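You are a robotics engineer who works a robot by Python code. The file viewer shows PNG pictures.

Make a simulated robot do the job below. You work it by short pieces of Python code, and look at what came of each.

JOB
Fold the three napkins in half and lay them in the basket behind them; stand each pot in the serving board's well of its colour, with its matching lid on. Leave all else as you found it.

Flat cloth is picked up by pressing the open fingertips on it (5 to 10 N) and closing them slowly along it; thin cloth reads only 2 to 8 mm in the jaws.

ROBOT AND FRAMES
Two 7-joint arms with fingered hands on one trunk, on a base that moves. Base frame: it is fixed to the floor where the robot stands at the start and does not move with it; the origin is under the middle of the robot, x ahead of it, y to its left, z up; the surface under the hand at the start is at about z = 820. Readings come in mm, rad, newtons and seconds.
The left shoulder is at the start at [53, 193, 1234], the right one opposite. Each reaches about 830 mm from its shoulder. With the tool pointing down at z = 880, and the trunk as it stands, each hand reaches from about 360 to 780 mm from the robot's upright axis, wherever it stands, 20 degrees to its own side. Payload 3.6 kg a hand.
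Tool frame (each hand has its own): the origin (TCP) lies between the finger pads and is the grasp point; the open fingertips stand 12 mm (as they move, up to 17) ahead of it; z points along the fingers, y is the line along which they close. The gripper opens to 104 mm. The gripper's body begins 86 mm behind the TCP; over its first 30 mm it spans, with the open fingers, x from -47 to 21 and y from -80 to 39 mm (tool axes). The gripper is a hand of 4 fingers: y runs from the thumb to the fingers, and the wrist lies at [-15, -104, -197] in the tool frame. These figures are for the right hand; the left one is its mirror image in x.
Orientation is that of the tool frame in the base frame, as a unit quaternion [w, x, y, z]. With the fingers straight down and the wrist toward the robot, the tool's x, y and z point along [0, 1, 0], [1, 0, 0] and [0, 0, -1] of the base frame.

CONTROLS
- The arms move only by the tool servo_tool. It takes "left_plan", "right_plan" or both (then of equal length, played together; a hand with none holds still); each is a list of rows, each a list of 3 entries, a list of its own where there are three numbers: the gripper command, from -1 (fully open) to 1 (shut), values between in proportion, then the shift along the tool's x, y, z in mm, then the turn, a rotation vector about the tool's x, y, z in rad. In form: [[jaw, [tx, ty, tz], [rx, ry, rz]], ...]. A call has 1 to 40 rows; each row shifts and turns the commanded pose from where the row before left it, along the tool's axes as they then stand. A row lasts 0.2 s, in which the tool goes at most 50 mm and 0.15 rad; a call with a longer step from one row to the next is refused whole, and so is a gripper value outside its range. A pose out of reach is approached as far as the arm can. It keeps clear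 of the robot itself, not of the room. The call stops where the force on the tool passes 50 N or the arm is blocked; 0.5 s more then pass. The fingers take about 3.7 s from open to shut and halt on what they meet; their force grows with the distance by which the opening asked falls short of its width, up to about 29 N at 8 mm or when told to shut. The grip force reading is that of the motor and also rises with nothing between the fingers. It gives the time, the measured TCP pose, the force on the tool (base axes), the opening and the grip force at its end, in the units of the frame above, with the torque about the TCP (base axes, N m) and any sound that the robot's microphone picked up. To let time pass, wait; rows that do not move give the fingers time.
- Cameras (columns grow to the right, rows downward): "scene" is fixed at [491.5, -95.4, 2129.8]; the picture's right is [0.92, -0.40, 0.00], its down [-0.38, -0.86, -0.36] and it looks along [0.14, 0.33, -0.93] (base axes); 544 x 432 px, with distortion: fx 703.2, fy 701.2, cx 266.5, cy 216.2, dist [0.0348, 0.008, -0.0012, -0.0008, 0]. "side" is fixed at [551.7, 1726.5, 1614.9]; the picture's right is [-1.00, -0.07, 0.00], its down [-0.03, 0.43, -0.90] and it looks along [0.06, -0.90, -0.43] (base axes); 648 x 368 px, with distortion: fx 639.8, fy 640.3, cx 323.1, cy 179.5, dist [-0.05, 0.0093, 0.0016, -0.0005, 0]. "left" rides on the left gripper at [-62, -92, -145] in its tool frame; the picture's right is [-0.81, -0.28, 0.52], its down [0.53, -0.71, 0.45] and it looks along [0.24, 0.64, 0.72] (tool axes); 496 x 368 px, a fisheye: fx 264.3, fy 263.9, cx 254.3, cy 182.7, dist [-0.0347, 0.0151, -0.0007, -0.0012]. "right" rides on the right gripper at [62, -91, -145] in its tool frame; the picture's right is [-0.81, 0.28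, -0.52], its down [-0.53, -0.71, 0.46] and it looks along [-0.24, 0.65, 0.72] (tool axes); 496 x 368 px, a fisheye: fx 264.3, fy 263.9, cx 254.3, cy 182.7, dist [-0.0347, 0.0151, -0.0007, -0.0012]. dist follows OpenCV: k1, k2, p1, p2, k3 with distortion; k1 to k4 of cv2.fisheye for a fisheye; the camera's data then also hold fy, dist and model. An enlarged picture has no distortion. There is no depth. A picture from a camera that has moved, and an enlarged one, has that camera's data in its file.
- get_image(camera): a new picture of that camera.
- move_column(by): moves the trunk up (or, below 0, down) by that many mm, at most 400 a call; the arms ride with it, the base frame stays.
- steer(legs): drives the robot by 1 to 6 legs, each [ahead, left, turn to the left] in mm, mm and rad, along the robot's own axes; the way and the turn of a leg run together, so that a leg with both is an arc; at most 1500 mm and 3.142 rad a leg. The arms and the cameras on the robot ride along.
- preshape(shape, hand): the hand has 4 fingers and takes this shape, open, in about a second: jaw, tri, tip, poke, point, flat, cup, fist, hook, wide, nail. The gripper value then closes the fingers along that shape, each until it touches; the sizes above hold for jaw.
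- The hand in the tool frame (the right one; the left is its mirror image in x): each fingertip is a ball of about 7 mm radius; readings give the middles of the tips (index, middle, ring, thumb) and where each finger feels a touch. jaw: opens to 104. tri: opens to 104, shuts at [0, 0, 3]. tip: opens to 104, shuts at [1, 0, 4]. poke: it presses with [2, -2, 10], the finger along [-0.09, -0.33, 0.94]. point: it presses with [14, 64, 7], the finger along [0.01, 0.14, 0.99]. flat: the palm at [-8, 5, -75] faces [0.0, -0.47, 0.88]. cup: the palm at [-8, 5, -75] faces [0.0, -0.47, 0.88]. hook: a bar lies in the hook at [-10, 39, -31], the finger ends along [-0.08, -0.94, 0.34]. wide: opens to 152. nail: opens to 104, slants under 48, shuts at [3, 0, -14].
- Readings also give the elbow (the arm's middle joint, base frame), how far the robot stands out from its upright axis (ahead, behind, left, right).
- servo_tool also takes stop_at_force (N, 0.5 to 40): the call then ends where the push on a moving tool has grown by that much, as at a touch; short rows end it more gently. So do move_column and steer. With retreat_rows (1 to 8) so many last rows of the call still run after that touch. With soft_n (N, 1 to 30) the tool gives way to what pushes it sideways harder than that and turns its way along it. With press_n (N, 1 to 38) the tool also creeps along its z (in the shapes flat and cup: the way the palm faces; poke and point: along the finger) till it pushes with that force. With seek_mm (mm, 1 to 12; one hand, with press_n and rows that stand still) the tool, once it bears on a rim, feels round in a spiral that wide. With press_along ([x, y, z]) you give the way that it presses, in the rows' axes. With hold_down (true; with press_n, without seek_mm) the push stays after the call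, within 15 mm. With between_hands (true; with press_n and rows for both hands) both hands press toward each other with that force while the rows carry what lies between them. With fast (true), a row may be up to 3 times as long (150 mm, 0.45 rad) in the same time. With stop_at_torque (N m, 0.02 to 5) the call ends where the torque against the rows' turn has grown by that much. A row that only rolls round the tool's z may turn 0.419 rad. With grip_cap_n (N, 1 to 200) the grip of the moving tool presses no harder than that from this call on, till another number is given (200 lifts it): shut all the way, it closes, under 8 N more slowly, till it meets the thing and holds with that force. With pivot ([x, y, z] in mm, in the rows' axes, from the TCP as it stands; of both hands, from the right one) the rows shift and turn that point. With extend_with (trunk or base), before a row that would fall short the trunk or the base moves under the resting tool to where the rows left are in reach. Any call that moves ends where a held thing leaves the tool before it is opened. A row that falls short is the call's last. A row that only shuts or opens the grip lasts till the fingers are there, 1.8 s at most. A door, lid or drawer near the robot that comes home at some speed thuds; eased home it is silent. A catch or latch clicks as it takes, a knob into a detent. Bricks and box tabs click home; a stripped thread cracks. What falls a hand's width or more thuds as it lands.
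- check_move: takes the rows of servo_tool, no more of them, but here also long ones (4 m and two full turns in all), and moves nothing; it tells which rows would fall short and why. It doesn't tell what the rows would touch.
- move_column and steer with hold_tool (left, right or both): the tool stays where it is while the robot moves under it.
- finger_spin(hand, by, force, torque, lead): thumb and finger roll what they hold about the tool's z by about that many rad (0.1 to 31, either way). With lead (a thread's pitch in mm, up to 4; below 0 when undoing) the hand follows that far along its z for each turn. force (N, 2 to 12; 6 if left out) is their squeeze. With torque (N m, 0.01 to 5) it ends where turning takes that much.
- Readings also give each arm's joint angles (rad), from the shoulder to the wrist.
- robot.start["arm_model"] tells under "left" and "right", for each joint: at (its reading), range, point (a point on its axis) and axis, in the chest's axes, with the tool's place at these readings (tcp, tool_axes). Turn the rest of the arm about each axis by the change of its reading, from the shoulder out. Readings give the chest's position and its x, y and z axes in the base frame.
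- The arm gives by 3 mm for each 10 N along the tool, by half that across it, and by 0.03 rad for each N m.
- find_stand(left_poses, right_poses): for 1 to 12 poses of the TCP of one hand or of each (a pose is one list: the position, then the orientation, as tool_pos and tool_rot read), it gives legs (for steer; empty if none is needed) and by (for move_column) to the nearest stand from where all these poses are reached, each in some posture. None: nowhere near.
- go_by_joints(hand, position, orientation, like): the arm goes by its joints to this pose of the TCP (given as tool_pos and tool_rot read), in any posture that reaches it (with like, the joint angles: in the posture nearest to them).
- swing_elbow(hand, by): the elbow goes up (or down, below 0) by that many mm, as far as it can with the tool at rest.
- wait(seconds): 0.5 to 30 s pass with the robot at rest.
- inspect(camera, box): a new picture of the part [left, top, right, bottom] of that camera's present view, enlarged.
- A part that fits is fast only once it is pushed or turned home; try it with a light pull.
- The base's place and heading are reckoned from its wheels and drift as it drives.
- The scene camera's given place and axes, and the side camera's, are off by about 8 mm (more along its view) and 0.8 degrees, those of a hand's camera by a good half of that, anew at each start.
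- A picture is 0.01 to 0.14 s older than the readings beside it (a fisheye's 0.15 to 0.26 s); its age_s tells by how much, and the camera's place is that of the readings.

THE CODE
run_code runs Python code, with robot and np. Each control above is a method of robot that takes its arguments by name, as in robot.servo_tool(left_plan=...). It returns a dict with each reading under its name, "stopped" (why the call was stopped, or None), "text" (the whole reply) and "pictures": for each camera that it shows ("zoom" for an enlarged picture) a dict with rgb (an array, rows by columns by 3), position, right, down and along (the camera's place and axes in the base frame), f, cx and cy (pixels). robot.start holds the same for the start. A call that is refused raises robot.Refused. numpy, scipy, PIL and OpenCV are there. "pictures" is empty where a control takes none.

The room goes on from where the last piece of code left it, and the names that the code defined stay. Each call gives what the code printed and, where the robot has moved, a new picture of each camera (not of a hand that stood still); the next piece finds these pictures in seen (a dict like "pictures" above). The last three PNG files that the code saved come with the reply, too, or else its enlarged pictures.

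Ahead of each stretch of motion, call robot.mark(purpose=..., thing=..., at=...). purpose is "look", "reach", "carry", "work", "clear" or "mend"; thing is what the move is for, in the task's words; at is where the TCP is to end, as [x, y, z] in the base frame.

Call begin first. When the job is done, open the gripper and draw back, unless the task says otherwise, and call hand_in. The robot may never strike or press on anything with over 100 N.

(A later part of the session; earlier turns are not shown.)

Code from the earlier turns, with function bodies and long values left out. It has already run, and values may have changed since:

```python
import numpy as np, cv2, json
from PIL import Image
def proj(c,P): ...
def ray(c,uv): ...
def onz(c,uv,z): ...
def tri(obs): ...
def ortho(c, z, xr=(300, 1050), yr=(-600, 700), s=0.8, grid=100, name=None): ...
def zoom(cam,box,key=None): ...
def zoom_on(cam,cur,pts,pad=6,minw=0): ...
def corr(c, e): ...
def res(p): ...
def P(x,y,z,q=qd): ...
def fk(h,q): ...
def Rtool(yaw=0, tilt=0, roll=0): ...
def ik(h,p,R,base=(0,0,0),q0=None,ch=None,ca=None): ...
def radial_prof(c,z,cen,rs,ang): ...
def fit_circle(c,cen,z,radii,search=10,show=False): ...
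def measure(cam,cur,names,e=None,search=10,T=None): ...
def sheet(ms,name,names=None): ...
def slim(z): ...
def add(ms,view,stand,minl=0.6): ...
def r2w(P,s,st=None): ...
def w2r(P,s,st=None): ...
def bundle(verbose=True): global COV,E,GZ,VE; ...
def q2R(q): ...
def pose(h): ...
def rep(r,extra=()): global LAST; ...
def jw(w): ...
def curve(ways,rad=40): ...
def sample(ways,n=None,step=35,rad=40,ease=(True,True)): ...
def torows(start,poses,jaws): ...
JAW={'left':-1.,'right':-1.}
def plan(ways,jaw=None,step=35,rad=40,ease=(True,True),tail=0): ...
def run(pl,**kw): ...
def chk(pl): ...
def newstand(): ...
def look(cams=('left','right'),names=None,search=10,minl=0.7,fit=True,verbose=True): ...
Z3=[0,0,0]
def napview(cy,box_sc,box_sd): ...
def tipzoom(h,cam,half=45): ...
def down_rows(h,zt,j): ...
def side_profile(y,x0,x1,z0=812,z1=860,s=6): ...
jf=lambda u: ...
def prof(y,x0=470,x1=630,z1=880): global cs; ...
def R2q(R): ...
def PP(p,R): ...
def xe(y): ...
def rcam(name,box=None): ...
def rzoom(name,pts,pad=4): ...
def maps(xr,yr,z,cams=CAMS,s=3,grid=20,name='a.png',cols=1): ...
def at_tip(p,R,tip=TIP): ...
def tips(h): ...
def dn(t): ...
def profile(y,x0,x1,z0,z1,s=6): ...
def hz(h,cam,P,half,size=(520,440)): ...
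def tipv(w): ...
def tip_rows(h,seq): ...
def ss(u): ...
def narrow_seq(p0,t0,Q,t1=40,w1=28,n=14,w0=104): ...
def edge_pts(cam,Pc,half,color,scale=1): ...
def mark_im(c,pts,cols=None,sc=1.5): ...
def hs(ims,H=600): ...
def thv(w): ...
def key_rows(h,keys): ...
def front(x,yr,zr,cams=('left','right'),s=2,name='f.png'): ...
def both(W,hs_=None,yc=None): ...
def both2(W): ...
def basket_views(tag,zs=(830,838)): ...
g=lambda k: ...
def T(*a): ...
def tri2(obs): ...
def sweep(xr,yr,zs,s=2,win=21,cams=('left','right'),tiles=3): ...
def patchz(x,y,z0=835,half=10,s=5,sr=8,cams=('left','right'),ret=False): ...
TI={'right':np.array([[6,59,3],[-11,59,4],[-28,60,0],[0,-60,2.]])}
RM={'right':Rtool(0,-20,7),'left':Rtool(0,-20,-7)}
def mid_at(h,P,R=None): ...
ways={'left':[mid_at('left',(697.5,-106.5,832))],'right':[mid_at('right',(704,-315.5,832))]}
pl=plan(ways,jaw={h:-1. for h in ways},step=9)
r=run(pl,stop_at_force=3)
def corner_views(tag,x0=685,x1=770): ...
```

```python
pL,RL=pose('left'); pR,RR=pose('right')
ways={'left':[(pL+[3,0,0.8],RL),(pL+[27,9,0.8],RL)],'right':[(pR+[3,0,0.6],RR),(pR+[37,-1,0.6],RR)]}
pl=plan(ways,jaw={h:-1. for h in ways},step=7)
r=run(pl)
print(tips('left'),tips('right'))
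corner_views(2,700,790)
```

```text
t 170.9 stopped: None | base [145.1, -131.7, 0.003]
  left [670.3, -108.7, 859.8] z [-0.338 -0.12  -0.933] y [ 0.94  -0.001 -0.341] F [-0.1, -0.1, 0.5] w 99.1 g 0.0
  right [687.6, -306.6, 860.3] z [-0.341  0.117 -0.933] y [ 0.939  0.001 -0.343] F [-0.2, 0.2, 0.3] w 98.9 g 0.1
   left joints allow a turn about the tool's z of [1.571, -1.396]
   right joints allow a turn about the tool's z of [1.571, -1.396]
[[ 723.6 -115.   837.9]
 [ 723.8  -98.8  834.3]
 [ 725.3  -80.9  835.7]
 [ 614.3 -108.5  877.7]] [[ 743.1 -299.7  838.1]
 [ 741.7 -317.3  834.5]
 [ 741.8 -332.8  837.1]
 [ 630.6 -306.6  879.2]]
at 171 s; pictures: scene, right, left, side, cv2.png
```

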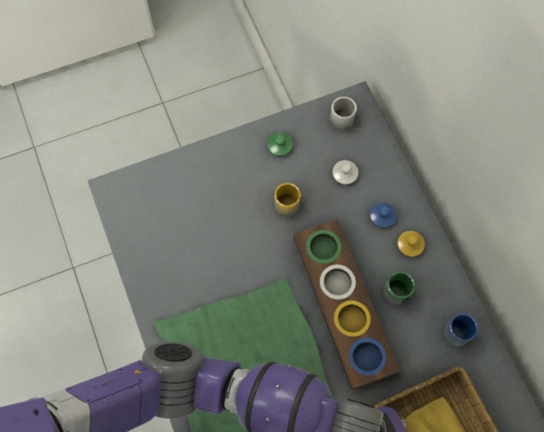

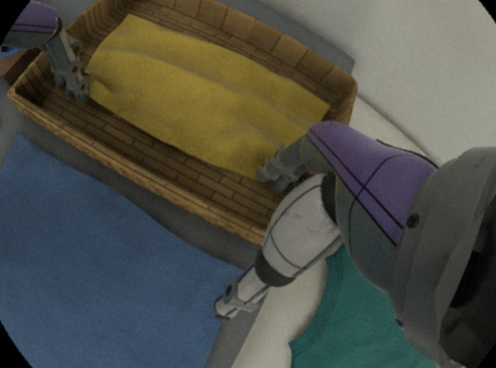

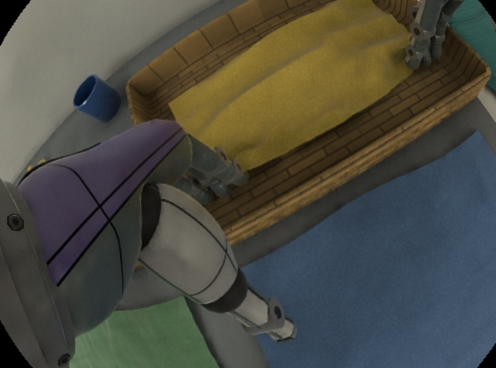

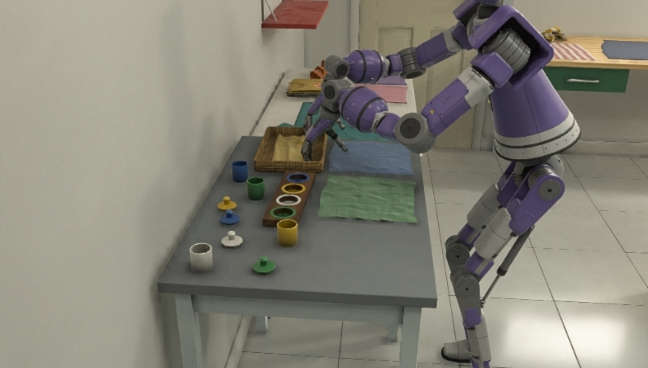

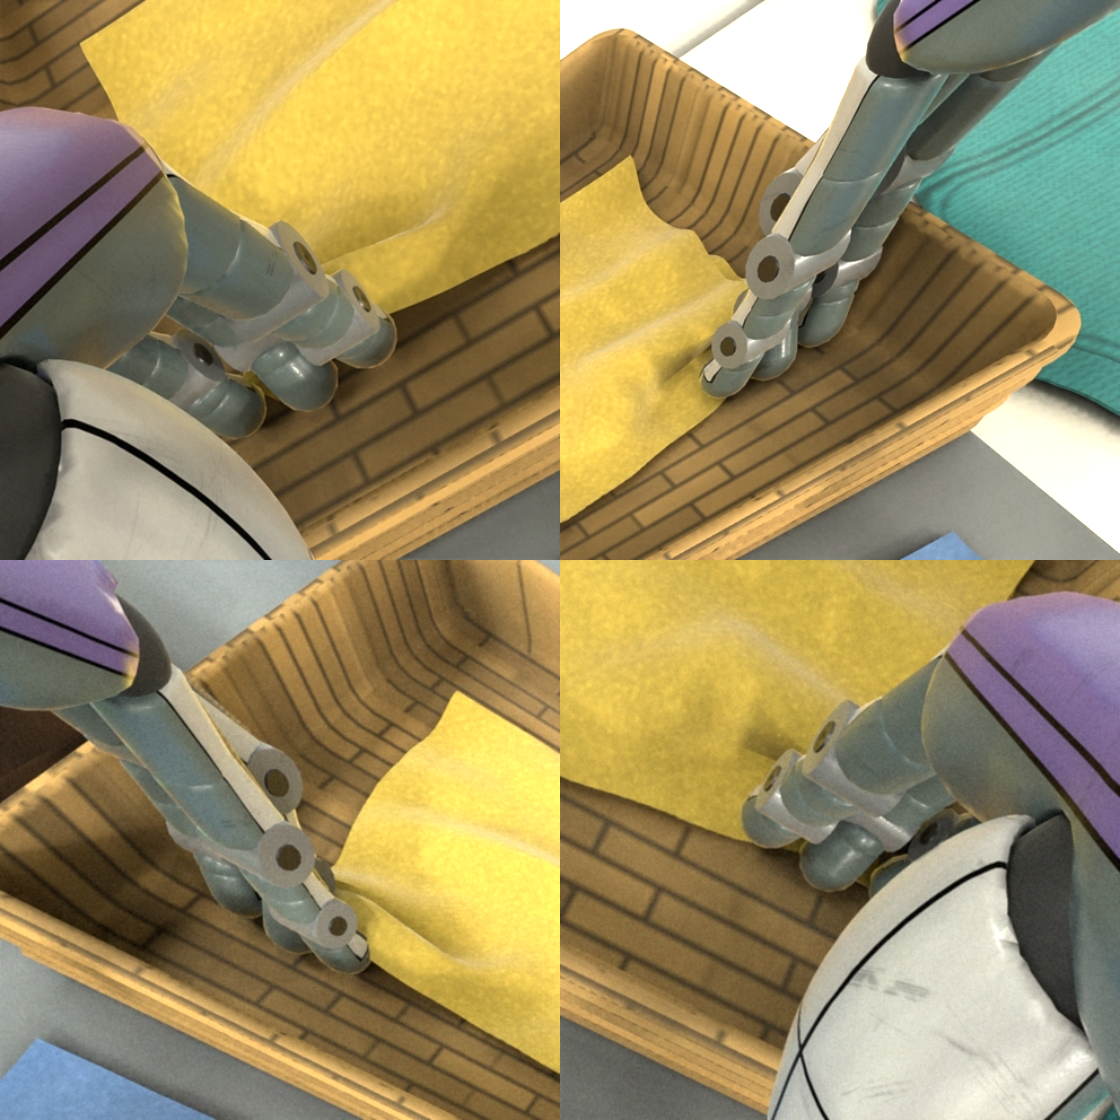

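```python
robot.mark(purpose='clear',thing='yellow napkin',at=[655,-207,920])
pL,RL=pose('left'); pR,RR=pose('right')
ways={'left':[(pL+[-2,0,14],RL),(np.array([662,-104,900.]),Rtool(0,-10,-3)),(np.array([650,-98,925.]),Rtool(0,0,0))],
      'right':[(pR+[-2,0,14],RR),(np.array([672,-303,900.]),Rtool(0,-10,3)),(np.array([650,-296,925.]),Rtool(0,0,0))]}
pl=plan(ways,jaw={h:-1. for h in ways},step=16)
r=run(pl)
basket_views(3,zs=(828,))
maps((360,700),(-360,-30),823,cams=('left','right','side'),s=1.5,name='a4.png',cols=3)
```

```text
t 172.8 stopped: None | base [145.1, -131.7, 0.003]
  left [650.3, -98.1, 924.8] z [-0.006 -0.    -1.   ] y [ 1.     0.006 -0.006] F [0.1, -0.4, 0.2] w 99.1 g 0.1
  right [649.5, -296.5, 924.4] z [ 0.001  0.004 -1.   ] y [ 1.    -0.007  0.001] F [-0.4, 0.3, -0.1] w 98.9 g 0.1
   left joints allow a turn about the tool's z of [3.665, -1.047]
   right joints allow a turn about the tool's z of [2.094, -3.665]
at 173 s; pictures: scene, right, left, side, bv3.png, a4.png
```

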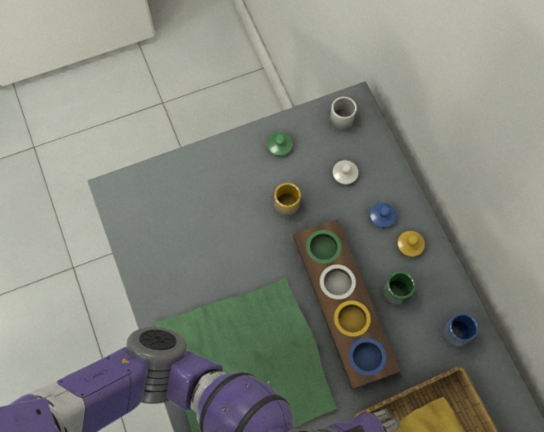

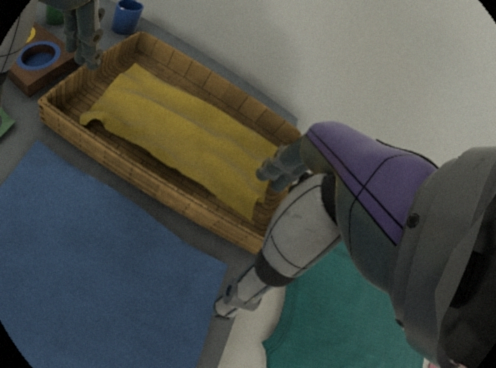

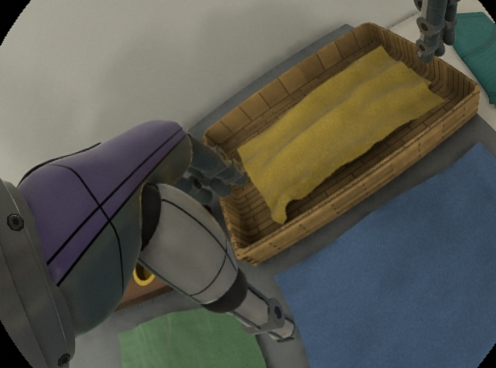

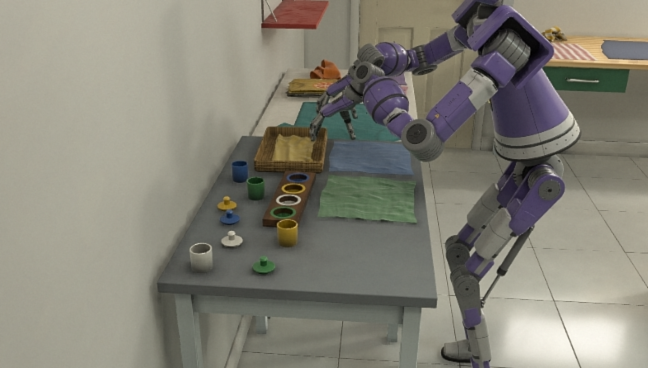

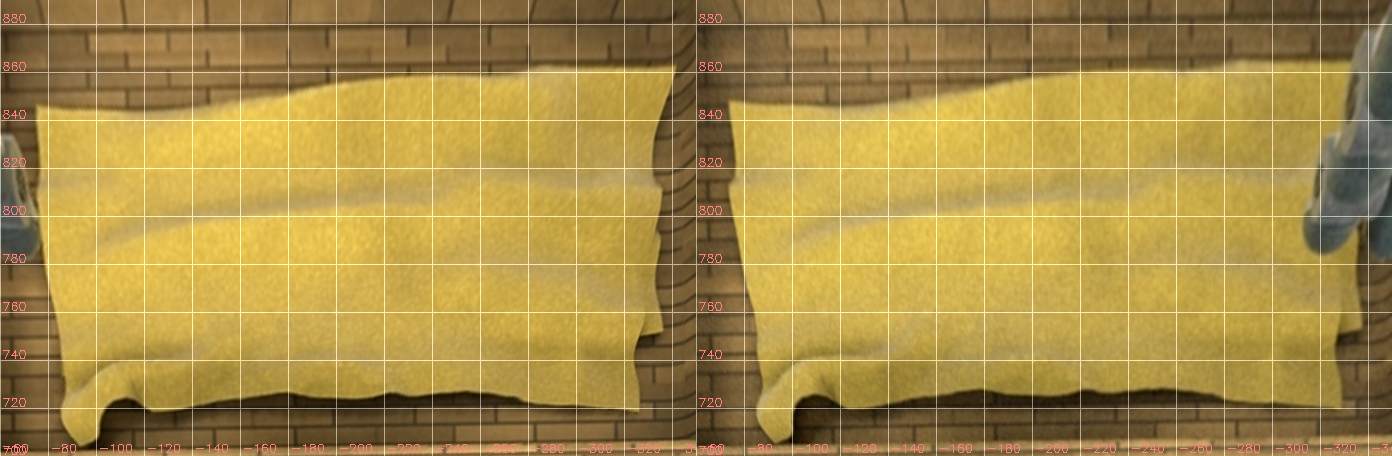

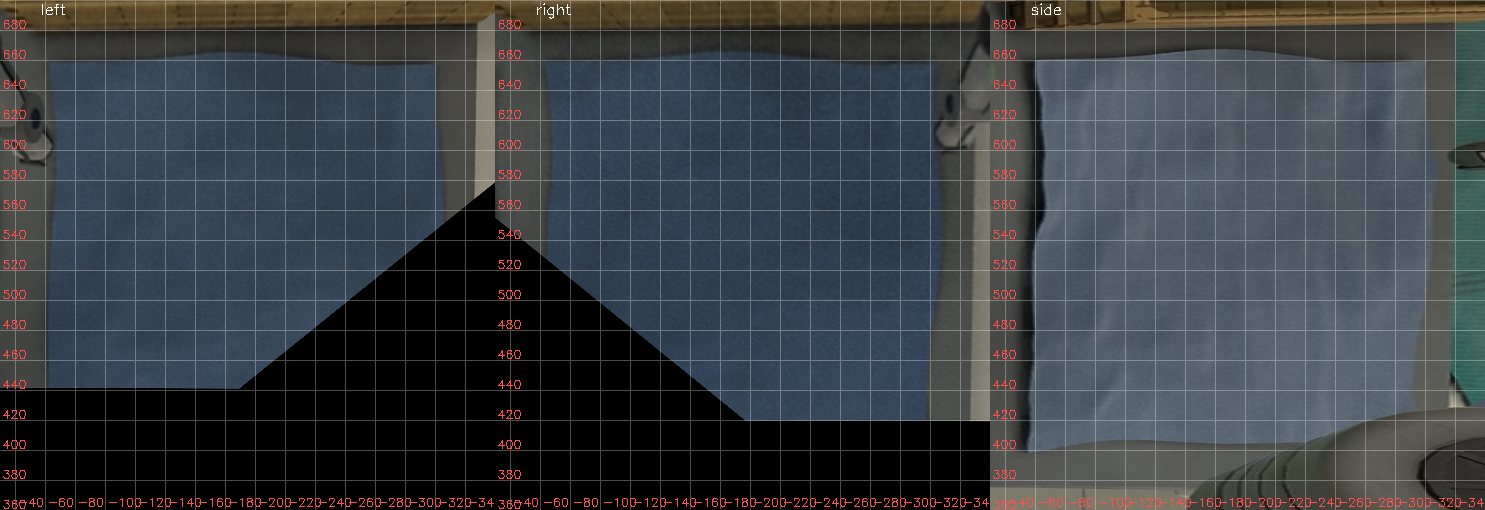

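```python
robot.mark(purpose='reach',thing='blue napkin',at=[378,-194,812])
r=rep(robot.steer(legs=[[-172,0,0]]))
STAND=newstand(); print(STAND)
ms=look(search=12)
maps((330,700),(-420,-20),823,cams=('left','right','side'),s=1.25,name='a5.png',cols=3)
```

```text
t 174.8 stopped: None | base [-28.8, -132.7, 0.005]
  left [478.4, -98.1, 924.7] z [-0.007 -0.001 -1.   ] y [ 1.     0.007 -0.007] F [0.1, -0.1, 0.4] w 99.1 g 0.0
  right [477.8, -296.1, 924.7] z [ 0.     0.003 -1.   ] y [ 1.    -0.007 -0.   ] F [-0.3, 0.1, -0.2] w 98.9 g 0.1
4
cost 42.1 n 353 g [842.83 870.63 828.12 823.32  33.57  25.    26.  ]
scene [ 0.1 -3.6  8.6] [-0.11 -0.12 -0.59]
side [-2.7  0.5 -4.5] [ 0.76 -0.   -0.24]
left [ 2.  -2.4 11.4] [ 0.27 -0.1   0.41]
right [ -0.8  -0.  -12.6] [0.31 0.29 0.  ]
stand 1 [2.8 3.9] -0.06
stand 2 [-0.8  5.7] -0.2
stand 3 [ 1.7 -3. ] -0.18
stand 4 [-0.  -2.3] -0.28
{'l_b': [901.2, 272.2, 828.1], 'l_g': [776.4, 494.7, 828.1], 'l_w': [872.5, 384.9, 828.1], 'l_y': [924.2, 197.3, 828.1], 'p_b': [923.6, 9.4, 870.6], 'p_g': [856.5, 123.5, 870.7], 'p_w': [918.8, 499.6, 870.6], 'p_y': [736.7, 369.5, 870.6], 'w_b': [747.1, 33.0, 842.8], 'w_g': [762.3, 254.2, 842.8], 'w_w': [757.1, 180.6, 842.9], 'w_y': [752.2, 106.8, 842.8]}
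at 175 s; pictures: scene, right, left, side, m.png, a5.png
```

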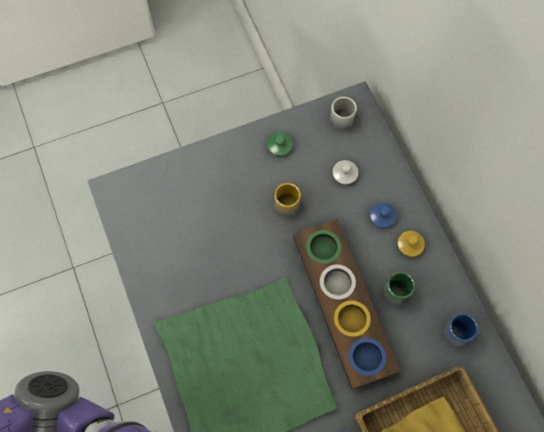

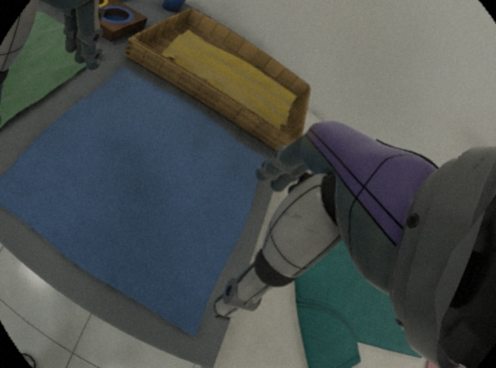

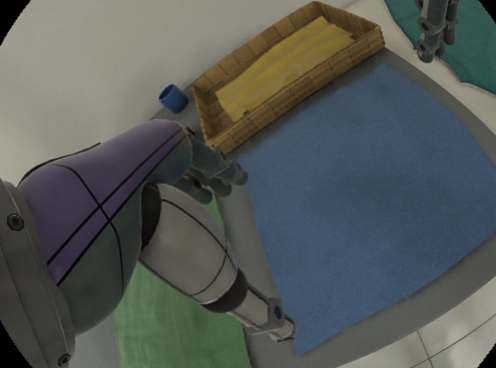

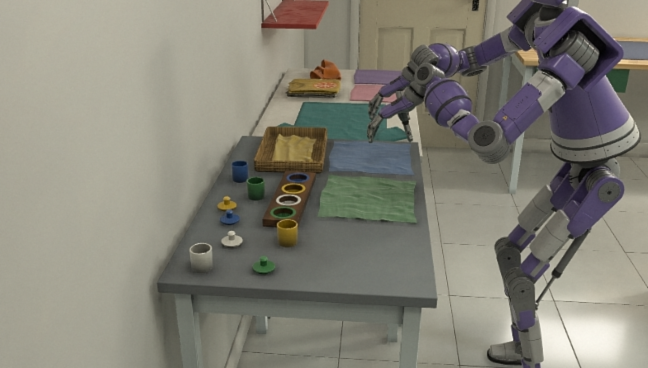

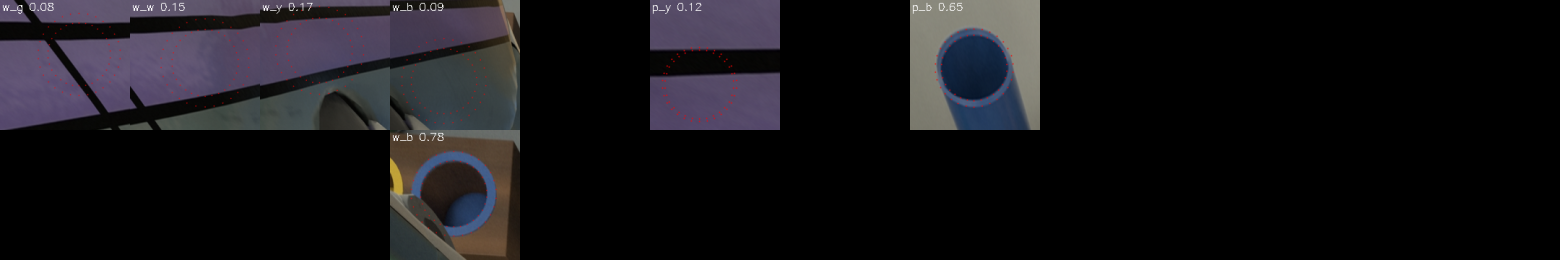

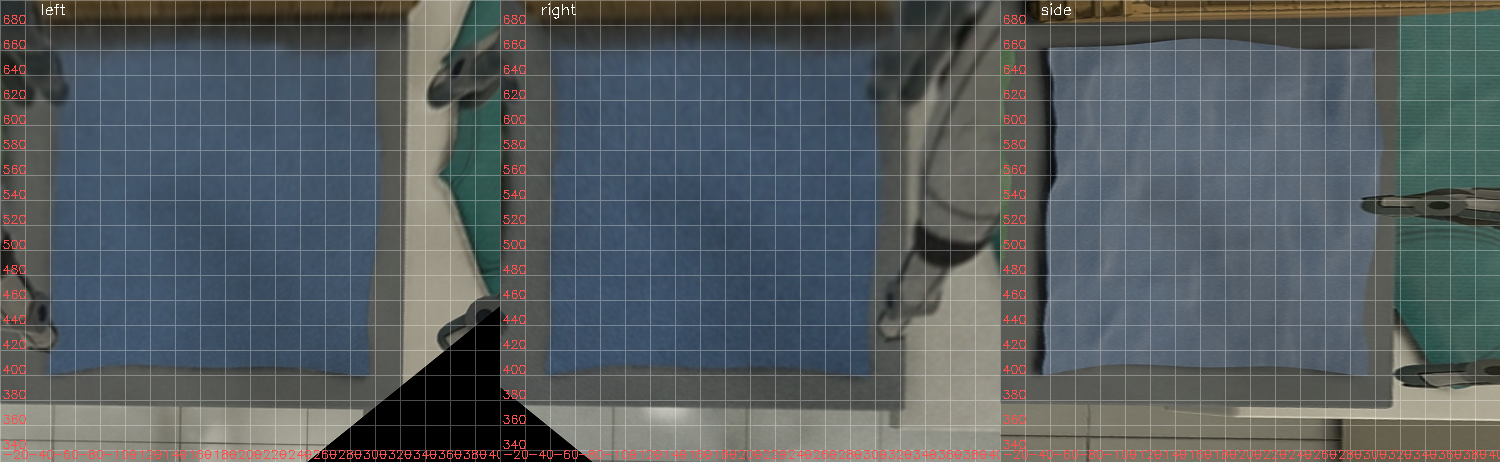

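```python
ims=[]
for n,yr in (('left',(-130,-40)),('right',(-130,-40)),('right',(-350,-260))):
    c=rzoom(n,[[x,y,822] for x in (355,455) for y in yr])
    ims.append(np.clip(ortho(c,822,(355,455),yr,s=5,grid=10)*1.5,0,255).astype(np.uint8))
Image.fromarray(np.hstack(ims)).save('c1.png')
print(rcam('left')['position'],rcam('right')['position'])
print(patchz(440,-180,823),patchz(440,-130,823),patchz(440,-230,823))
```

```text
[ 396.011 -160.482 1061.851] [ 379.006 -229.845 1078.085]
(array([ 440.075, -180.009,  823.072]), np.float32(0.88078344), np.float64(0.09820426004606074)) (array([ 439.834, -130.238,  824.679]), np.float32(0.90998983), np.float64(0.151943852306737)) (array([ 440.5  , -230.596,  821.064]), np.float32(0.8720645), np.float64(0.15506033544012693))
at 175 s; pictures: c1.png
```

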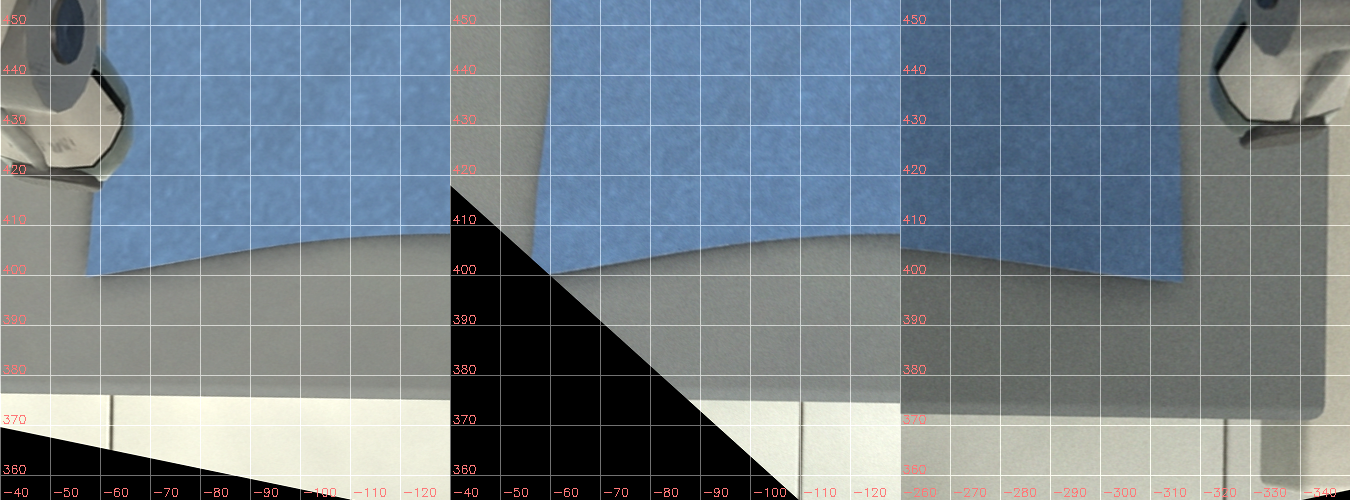

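```python
YL,YR=-83.2,-290.3; XE={'left':375.5,'right':371.8}; YH={'left':YL,'right':YR}; X0={'left':399.7,'right':398.8}
R25=Rtool(0,25)
ways={h:[at_tip((X0[h]+45,YH[h],878),Rtool(0,17)),at_tip((X0[h]+36,YH[h],845),R25),at_tip((X0[h]+35,YH[h],831),R25)] for h in YH}
pl=plan(ways,jaw={h:-1. for h in ways},step=24)
r=robot.check_move(**pl); print(r['text'])
if 'every row' in r['text']:
    r=run(pl); print(tips('left'),tips('right'))
    def edge_views(tag,x0=340,x1=450,z0=790,z1=845):
        ims=[]
        for n in ('left','right'):
            for h in (n,'right' if n=='left' else 'left'):
                yy=YH[h]; c=rzoom(n,[[x,y,z] for x in(x0,x1) for y in (yy-35,yy+35) for z in (z0,z1)])
                ims.append(np.clip(cv2.resize(c['rgb'],(560,560))*1.5,0,255).astype(np.uint8))
        Image.fromarray(np.vstack([np.hstack([ims[0],ims[2]]),np.hstack([ims[3],ims[1]])])).save(f'ev{tag}.png')
    edge_views(1)
```

```text
every row is in reach
left fingertips at the last pose, as now bent (base frame): [[434.0, -89.0, 832.0], [435.0, -72.0, 831.0], [434.0, -55.0, 835.0], [327.0, -83.0, 783.0]]
right fingertips at the last pose, as now bent (base frame): [[434.0, -284.0, 832.0], [434.0, -301.0, 831.0], [432.0, -317.0, 834.0], [326.0, -290.0, 783.0]]
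t 177.1 stopped: None | base [-29.1, -132.7, 0.005]
  left [379.3, -82.8, 809.4] z [ 0.42   0.005 -0.908] y [ 0.908 -0.003  0.42 ] F [0.1, -0.3, 0.6] w 99.1 g 0.1
  right [378.3, -289.8, 809.5] z [ 0.422  0.002 -0.906] y [ 0.906 -0.002  0.422] F [-0.5, 0.1, 0.0] w 98.9 g 0.1
   left joints allow a turn about the tool's z of [2.094, -1.745]
   right joints allow a turn about the tool's z of [2.269, -1.745]
[[432.9 -88.8 830.6]
 [434.7 -72.3 830.2]
 [433.9 -54.9 834.3]
 [326.9 -82.2 782.7]] [[ 433.  -283.4  831.6]
 [ 434.3 -301.2  830.7]
 [ 431.7 -316.3  834.2]
 [ 324.7 -289.9  782.5]]
at 177 s; pictures: scene, right, left, side, ev1.png
```

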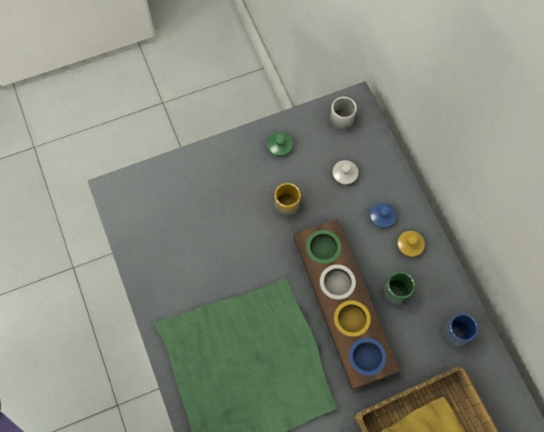

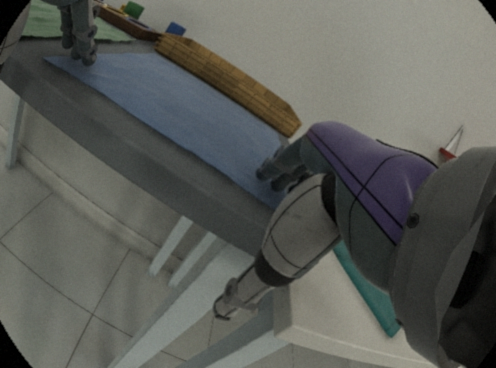

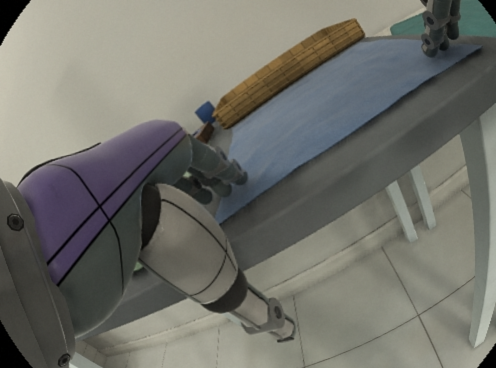

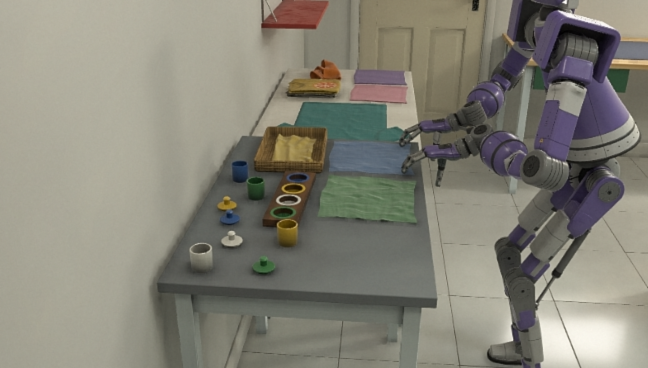

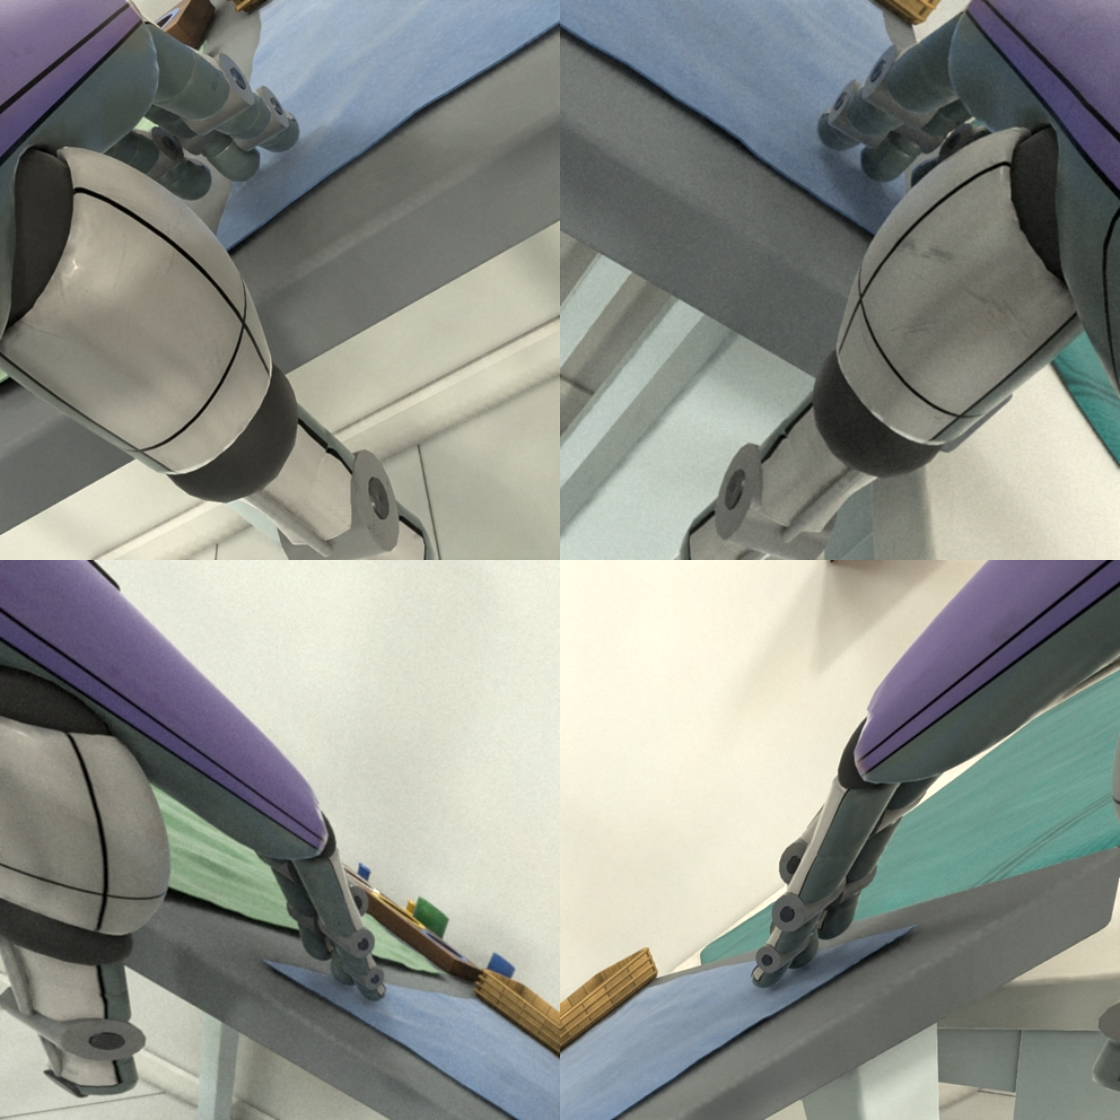

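```python
robot.mark(purpose='work',thing='blue napkin',at=[328,-187,806])
def drag_rows(h,xt,n=8):
    p,R=pose(h); d=xt-tips(h)[:2,0].mean()
    w=np.array([.5]+[1]*(n-2)+[.5]); w=w/w.sum()
    return [[-1.,Z3,Z3]]*3+[[-1.,list(map(float,R.T@np.array([d*k,0,0]))),Z3] for k in w]
r=run({h+'_plan':drag_rows(h,XE[h]+8) for h in YH},press_n=5,press_along=dn(25))
print(tips('left'),tips('right'))
edge_views(2,320,410)
Image.fromarray(profile(-60,300,480,760,880,s=5)).save('prof7.png')
```

```text
t 179.8 stopped: None | base [-29.0, -132.7, 0.005]
  left [331.4, -83.1, 803.3] z [ 0.433  0.002 -0.901] y [ 0.901 -0.002  0.433] F [3.7, -0.3, 6.5] w 96.6 g 0.1
  right [327.6, -290.0, 803.6] z [ 0.438  0.003 -0.899] y [0.899 0.002 0.438] F [4.5, 0.4, 7.1] w 98.1 g 0.0
   right_touch [[5.9, 54.8, 9.5], [-11.5, 58.2, 10.4], None, None]
   left joints allow a turn about the tool's z of [2.269, -1.222]
   right joints allow a turn about the tool's z of [1.92, -1.92]
[[385.3 -89.1 826.9]
 [387.7 -71.7 826.3]
 [385.6 -55.1 828.9]
 [279.3 -82.6 775.9]] [[ 381.2 -283.7  826.1]
 [ 382.9 -300.7  825.8]
 [ 380.7 -316.3  829.3]
 [ 274.7 -290.2  775.9]]
at 181 s; pictures: scene, right, left, side, ev2.png, prof7.png
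```

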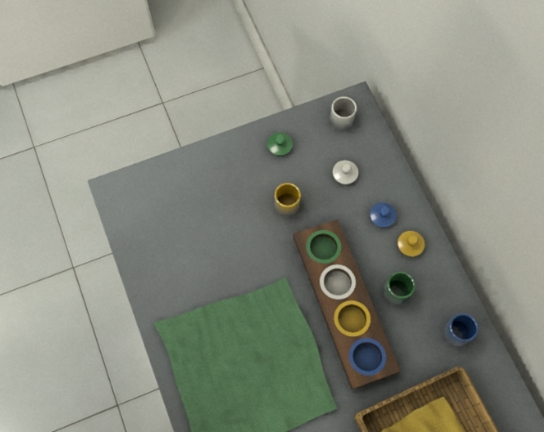

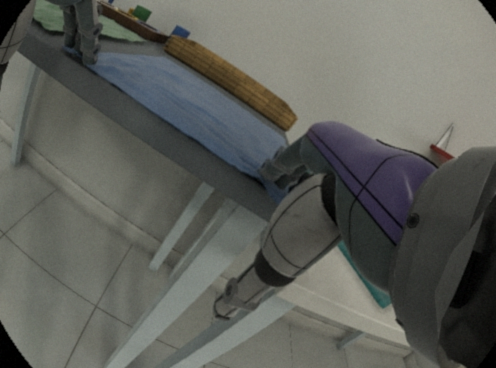

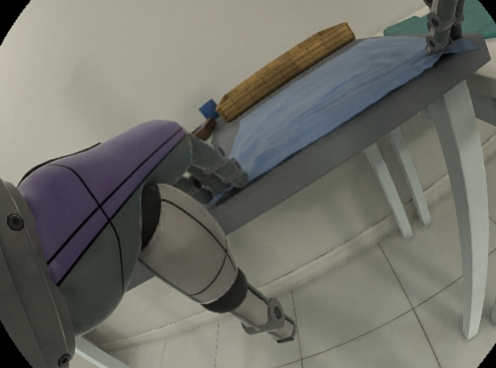

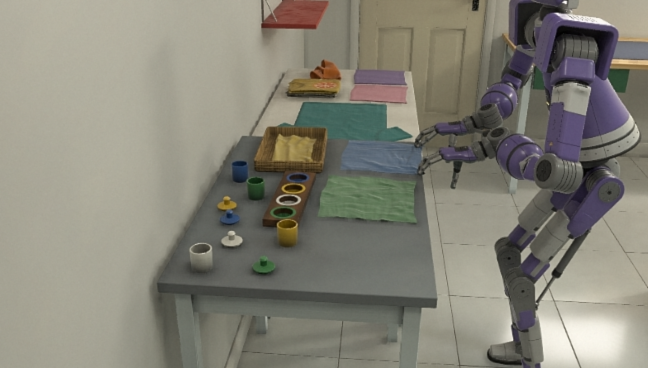

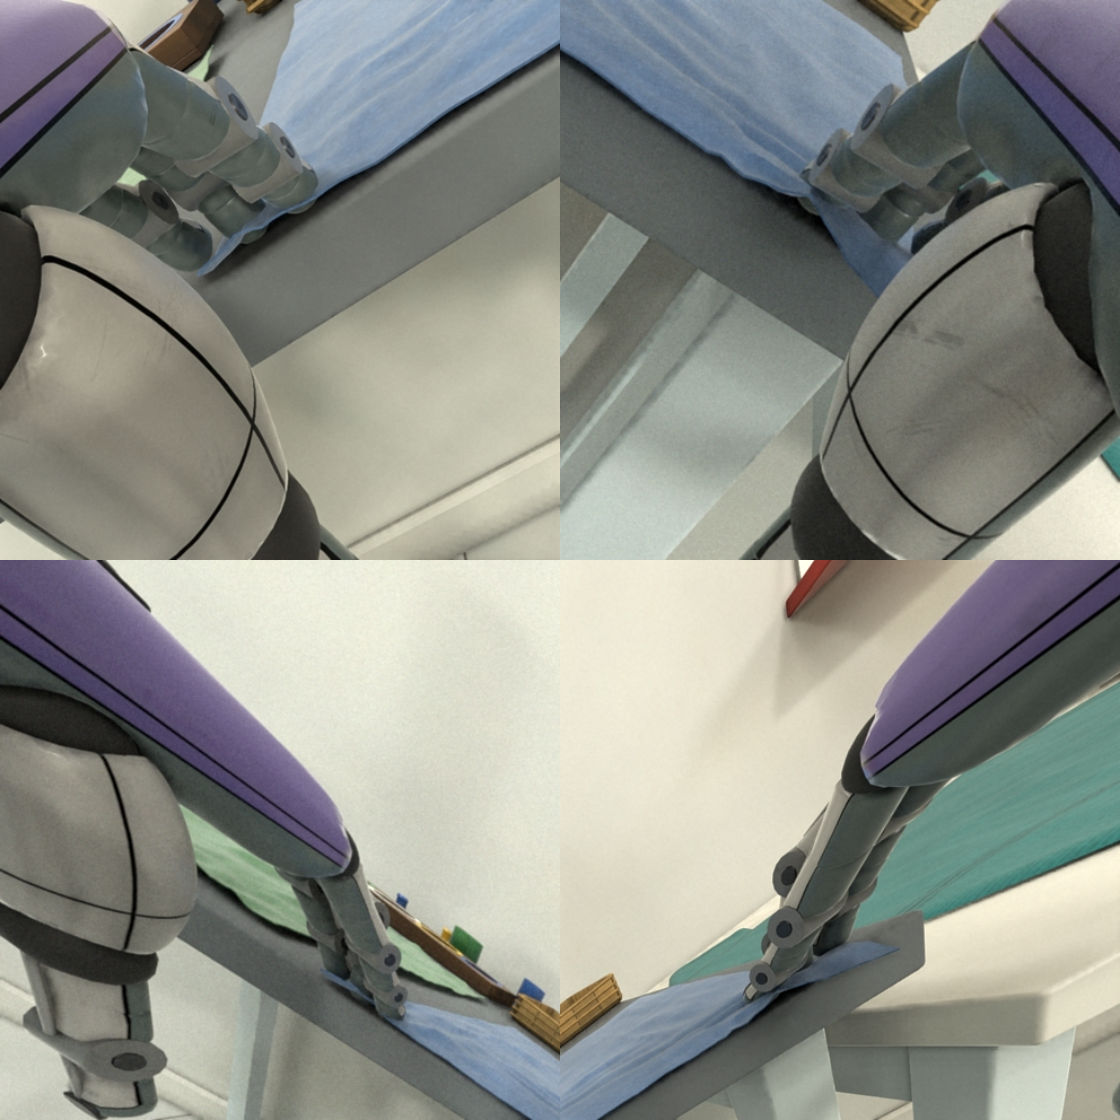

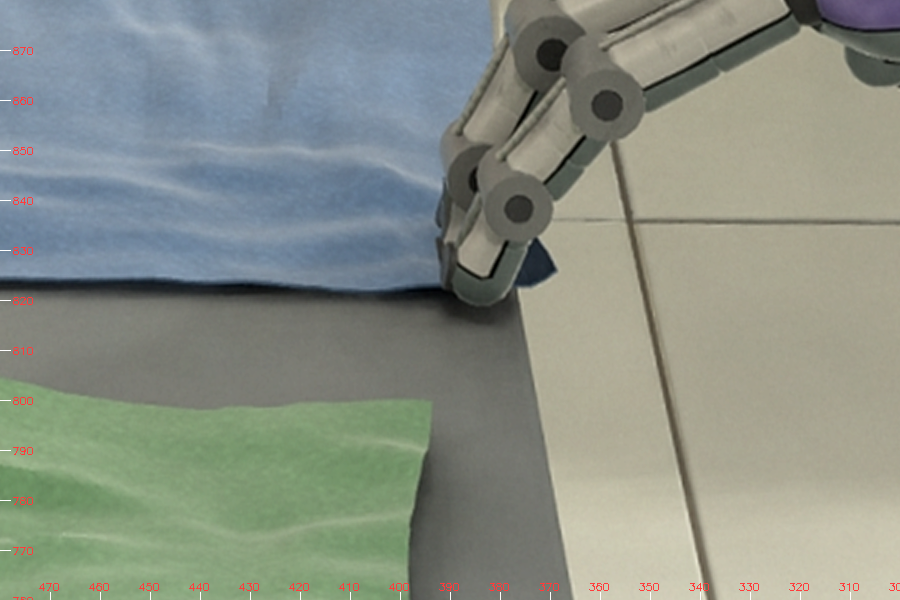

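```python
c=rzoom('side',[[x,y,822] for x in (340,690) for y in (-350,-30)])
Image.fromarray(np.clip(ortho(c,822,(340,690),(-350,-30),s=2.5,grid=20)*1.3,0,255).astype(np.uint8)).save('a6.png')
c=rzoom('side',[[x,y,z] for x in (340,440) for y in (-330,-50) for z in (800,830)])
Image.fromarray(np.clip(cv2.resize(c['rgb'],None,fx=2,fy=2,interpolation=cv2.INTER_CUBIC)*1.3,0,255).astype(np.uint8)).save('a7.png')
front(374,(-340,-40),(790,850),s=2.4,name='f7.png')
```

```text
at 181 s; pictures: a6.png, a7.png, f7.png
```

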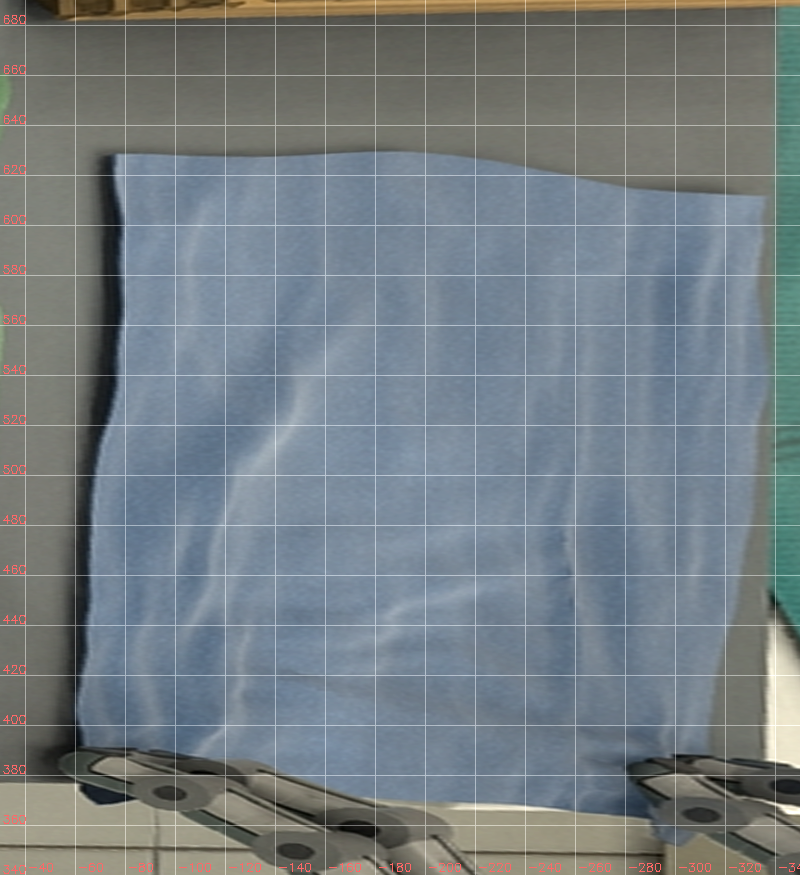

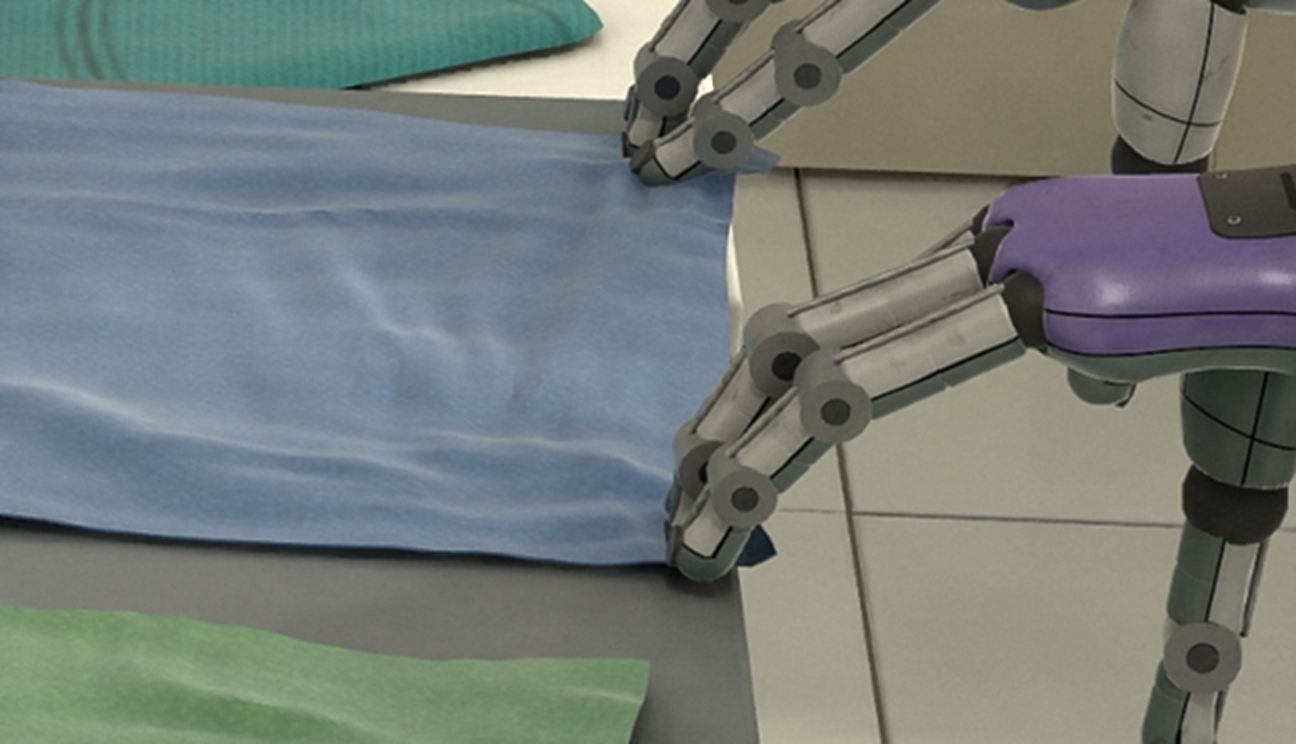

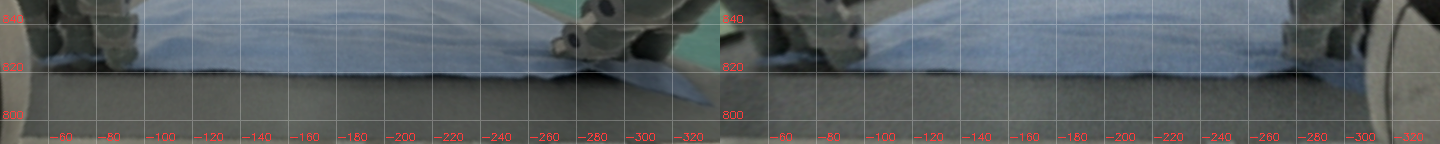

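```python
robot.mark(purpose='mend',thing='blue napkin',at=[327,-83,816])
y=YL
seq=[((386.5,y,833),25,104),((386.5,y,843),24,104),((391,y,850),21,104),((400,y,850),18,104),((405,y,843),15,104),((405.5,y,834),15,104),((405.5,y,830),15,104),((405,y,829.5),15,104),
     ((401,y,829.5),15,104),((395,y,829.5),15,104),((389,y,829.5),15,104),((385,y,829.5),15,104),((383.5,y,829.5),15,104)]
# after a press the commanded pose lies about 2 mm under the measured one
r=run({'left_plan':tip_rows('left',seq)})
print(tips('left'))
c=rzoom('side',[[x,y,822] for x in (340,690) for y in (-350,-30)])
Image.fromarray(np.clip(ortho(c,822,(340,690),(-350,-30),s=2.5,grid=20)*1.3,0,255).astype(np.uint8)).save('a8.png')
edge_views(3,320,410)
Image.fromarray(profile(-60,300,480,760,880,s=5)).save('prof8.png')
```

```text
t 184.0 stopped: None | base [-29.1, -132.7, 0.005]
  left [324.6, -83.1, 815.6] z [ 0.254  0.002 -0.967] y [0.967 0.001 0.254] F [1.0, -0.3, 2.2] w 103.2 g 0.1
  right [327.0, -289.6, 804.2] z [ 0.439  0.002 -0.898] y [0.898 0.002 0.439] F [3.1, 0.6, 7.8] w 97.6 g 0.0
   right_touch [None, [-10.8, 56.3, 10.3], None, None]
   left joints allow a turn about the tool's z of [5.585, -1.222]
[[380.7 -88.9 827.3]
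 [383.7 -70.7 827. ]
 [382.6 -54.9 830.4]
 [268.3 -82.8 798.5]]
at 185 s; pictures: scene, left, side, a8.png, ev3.png, prof8.png
```

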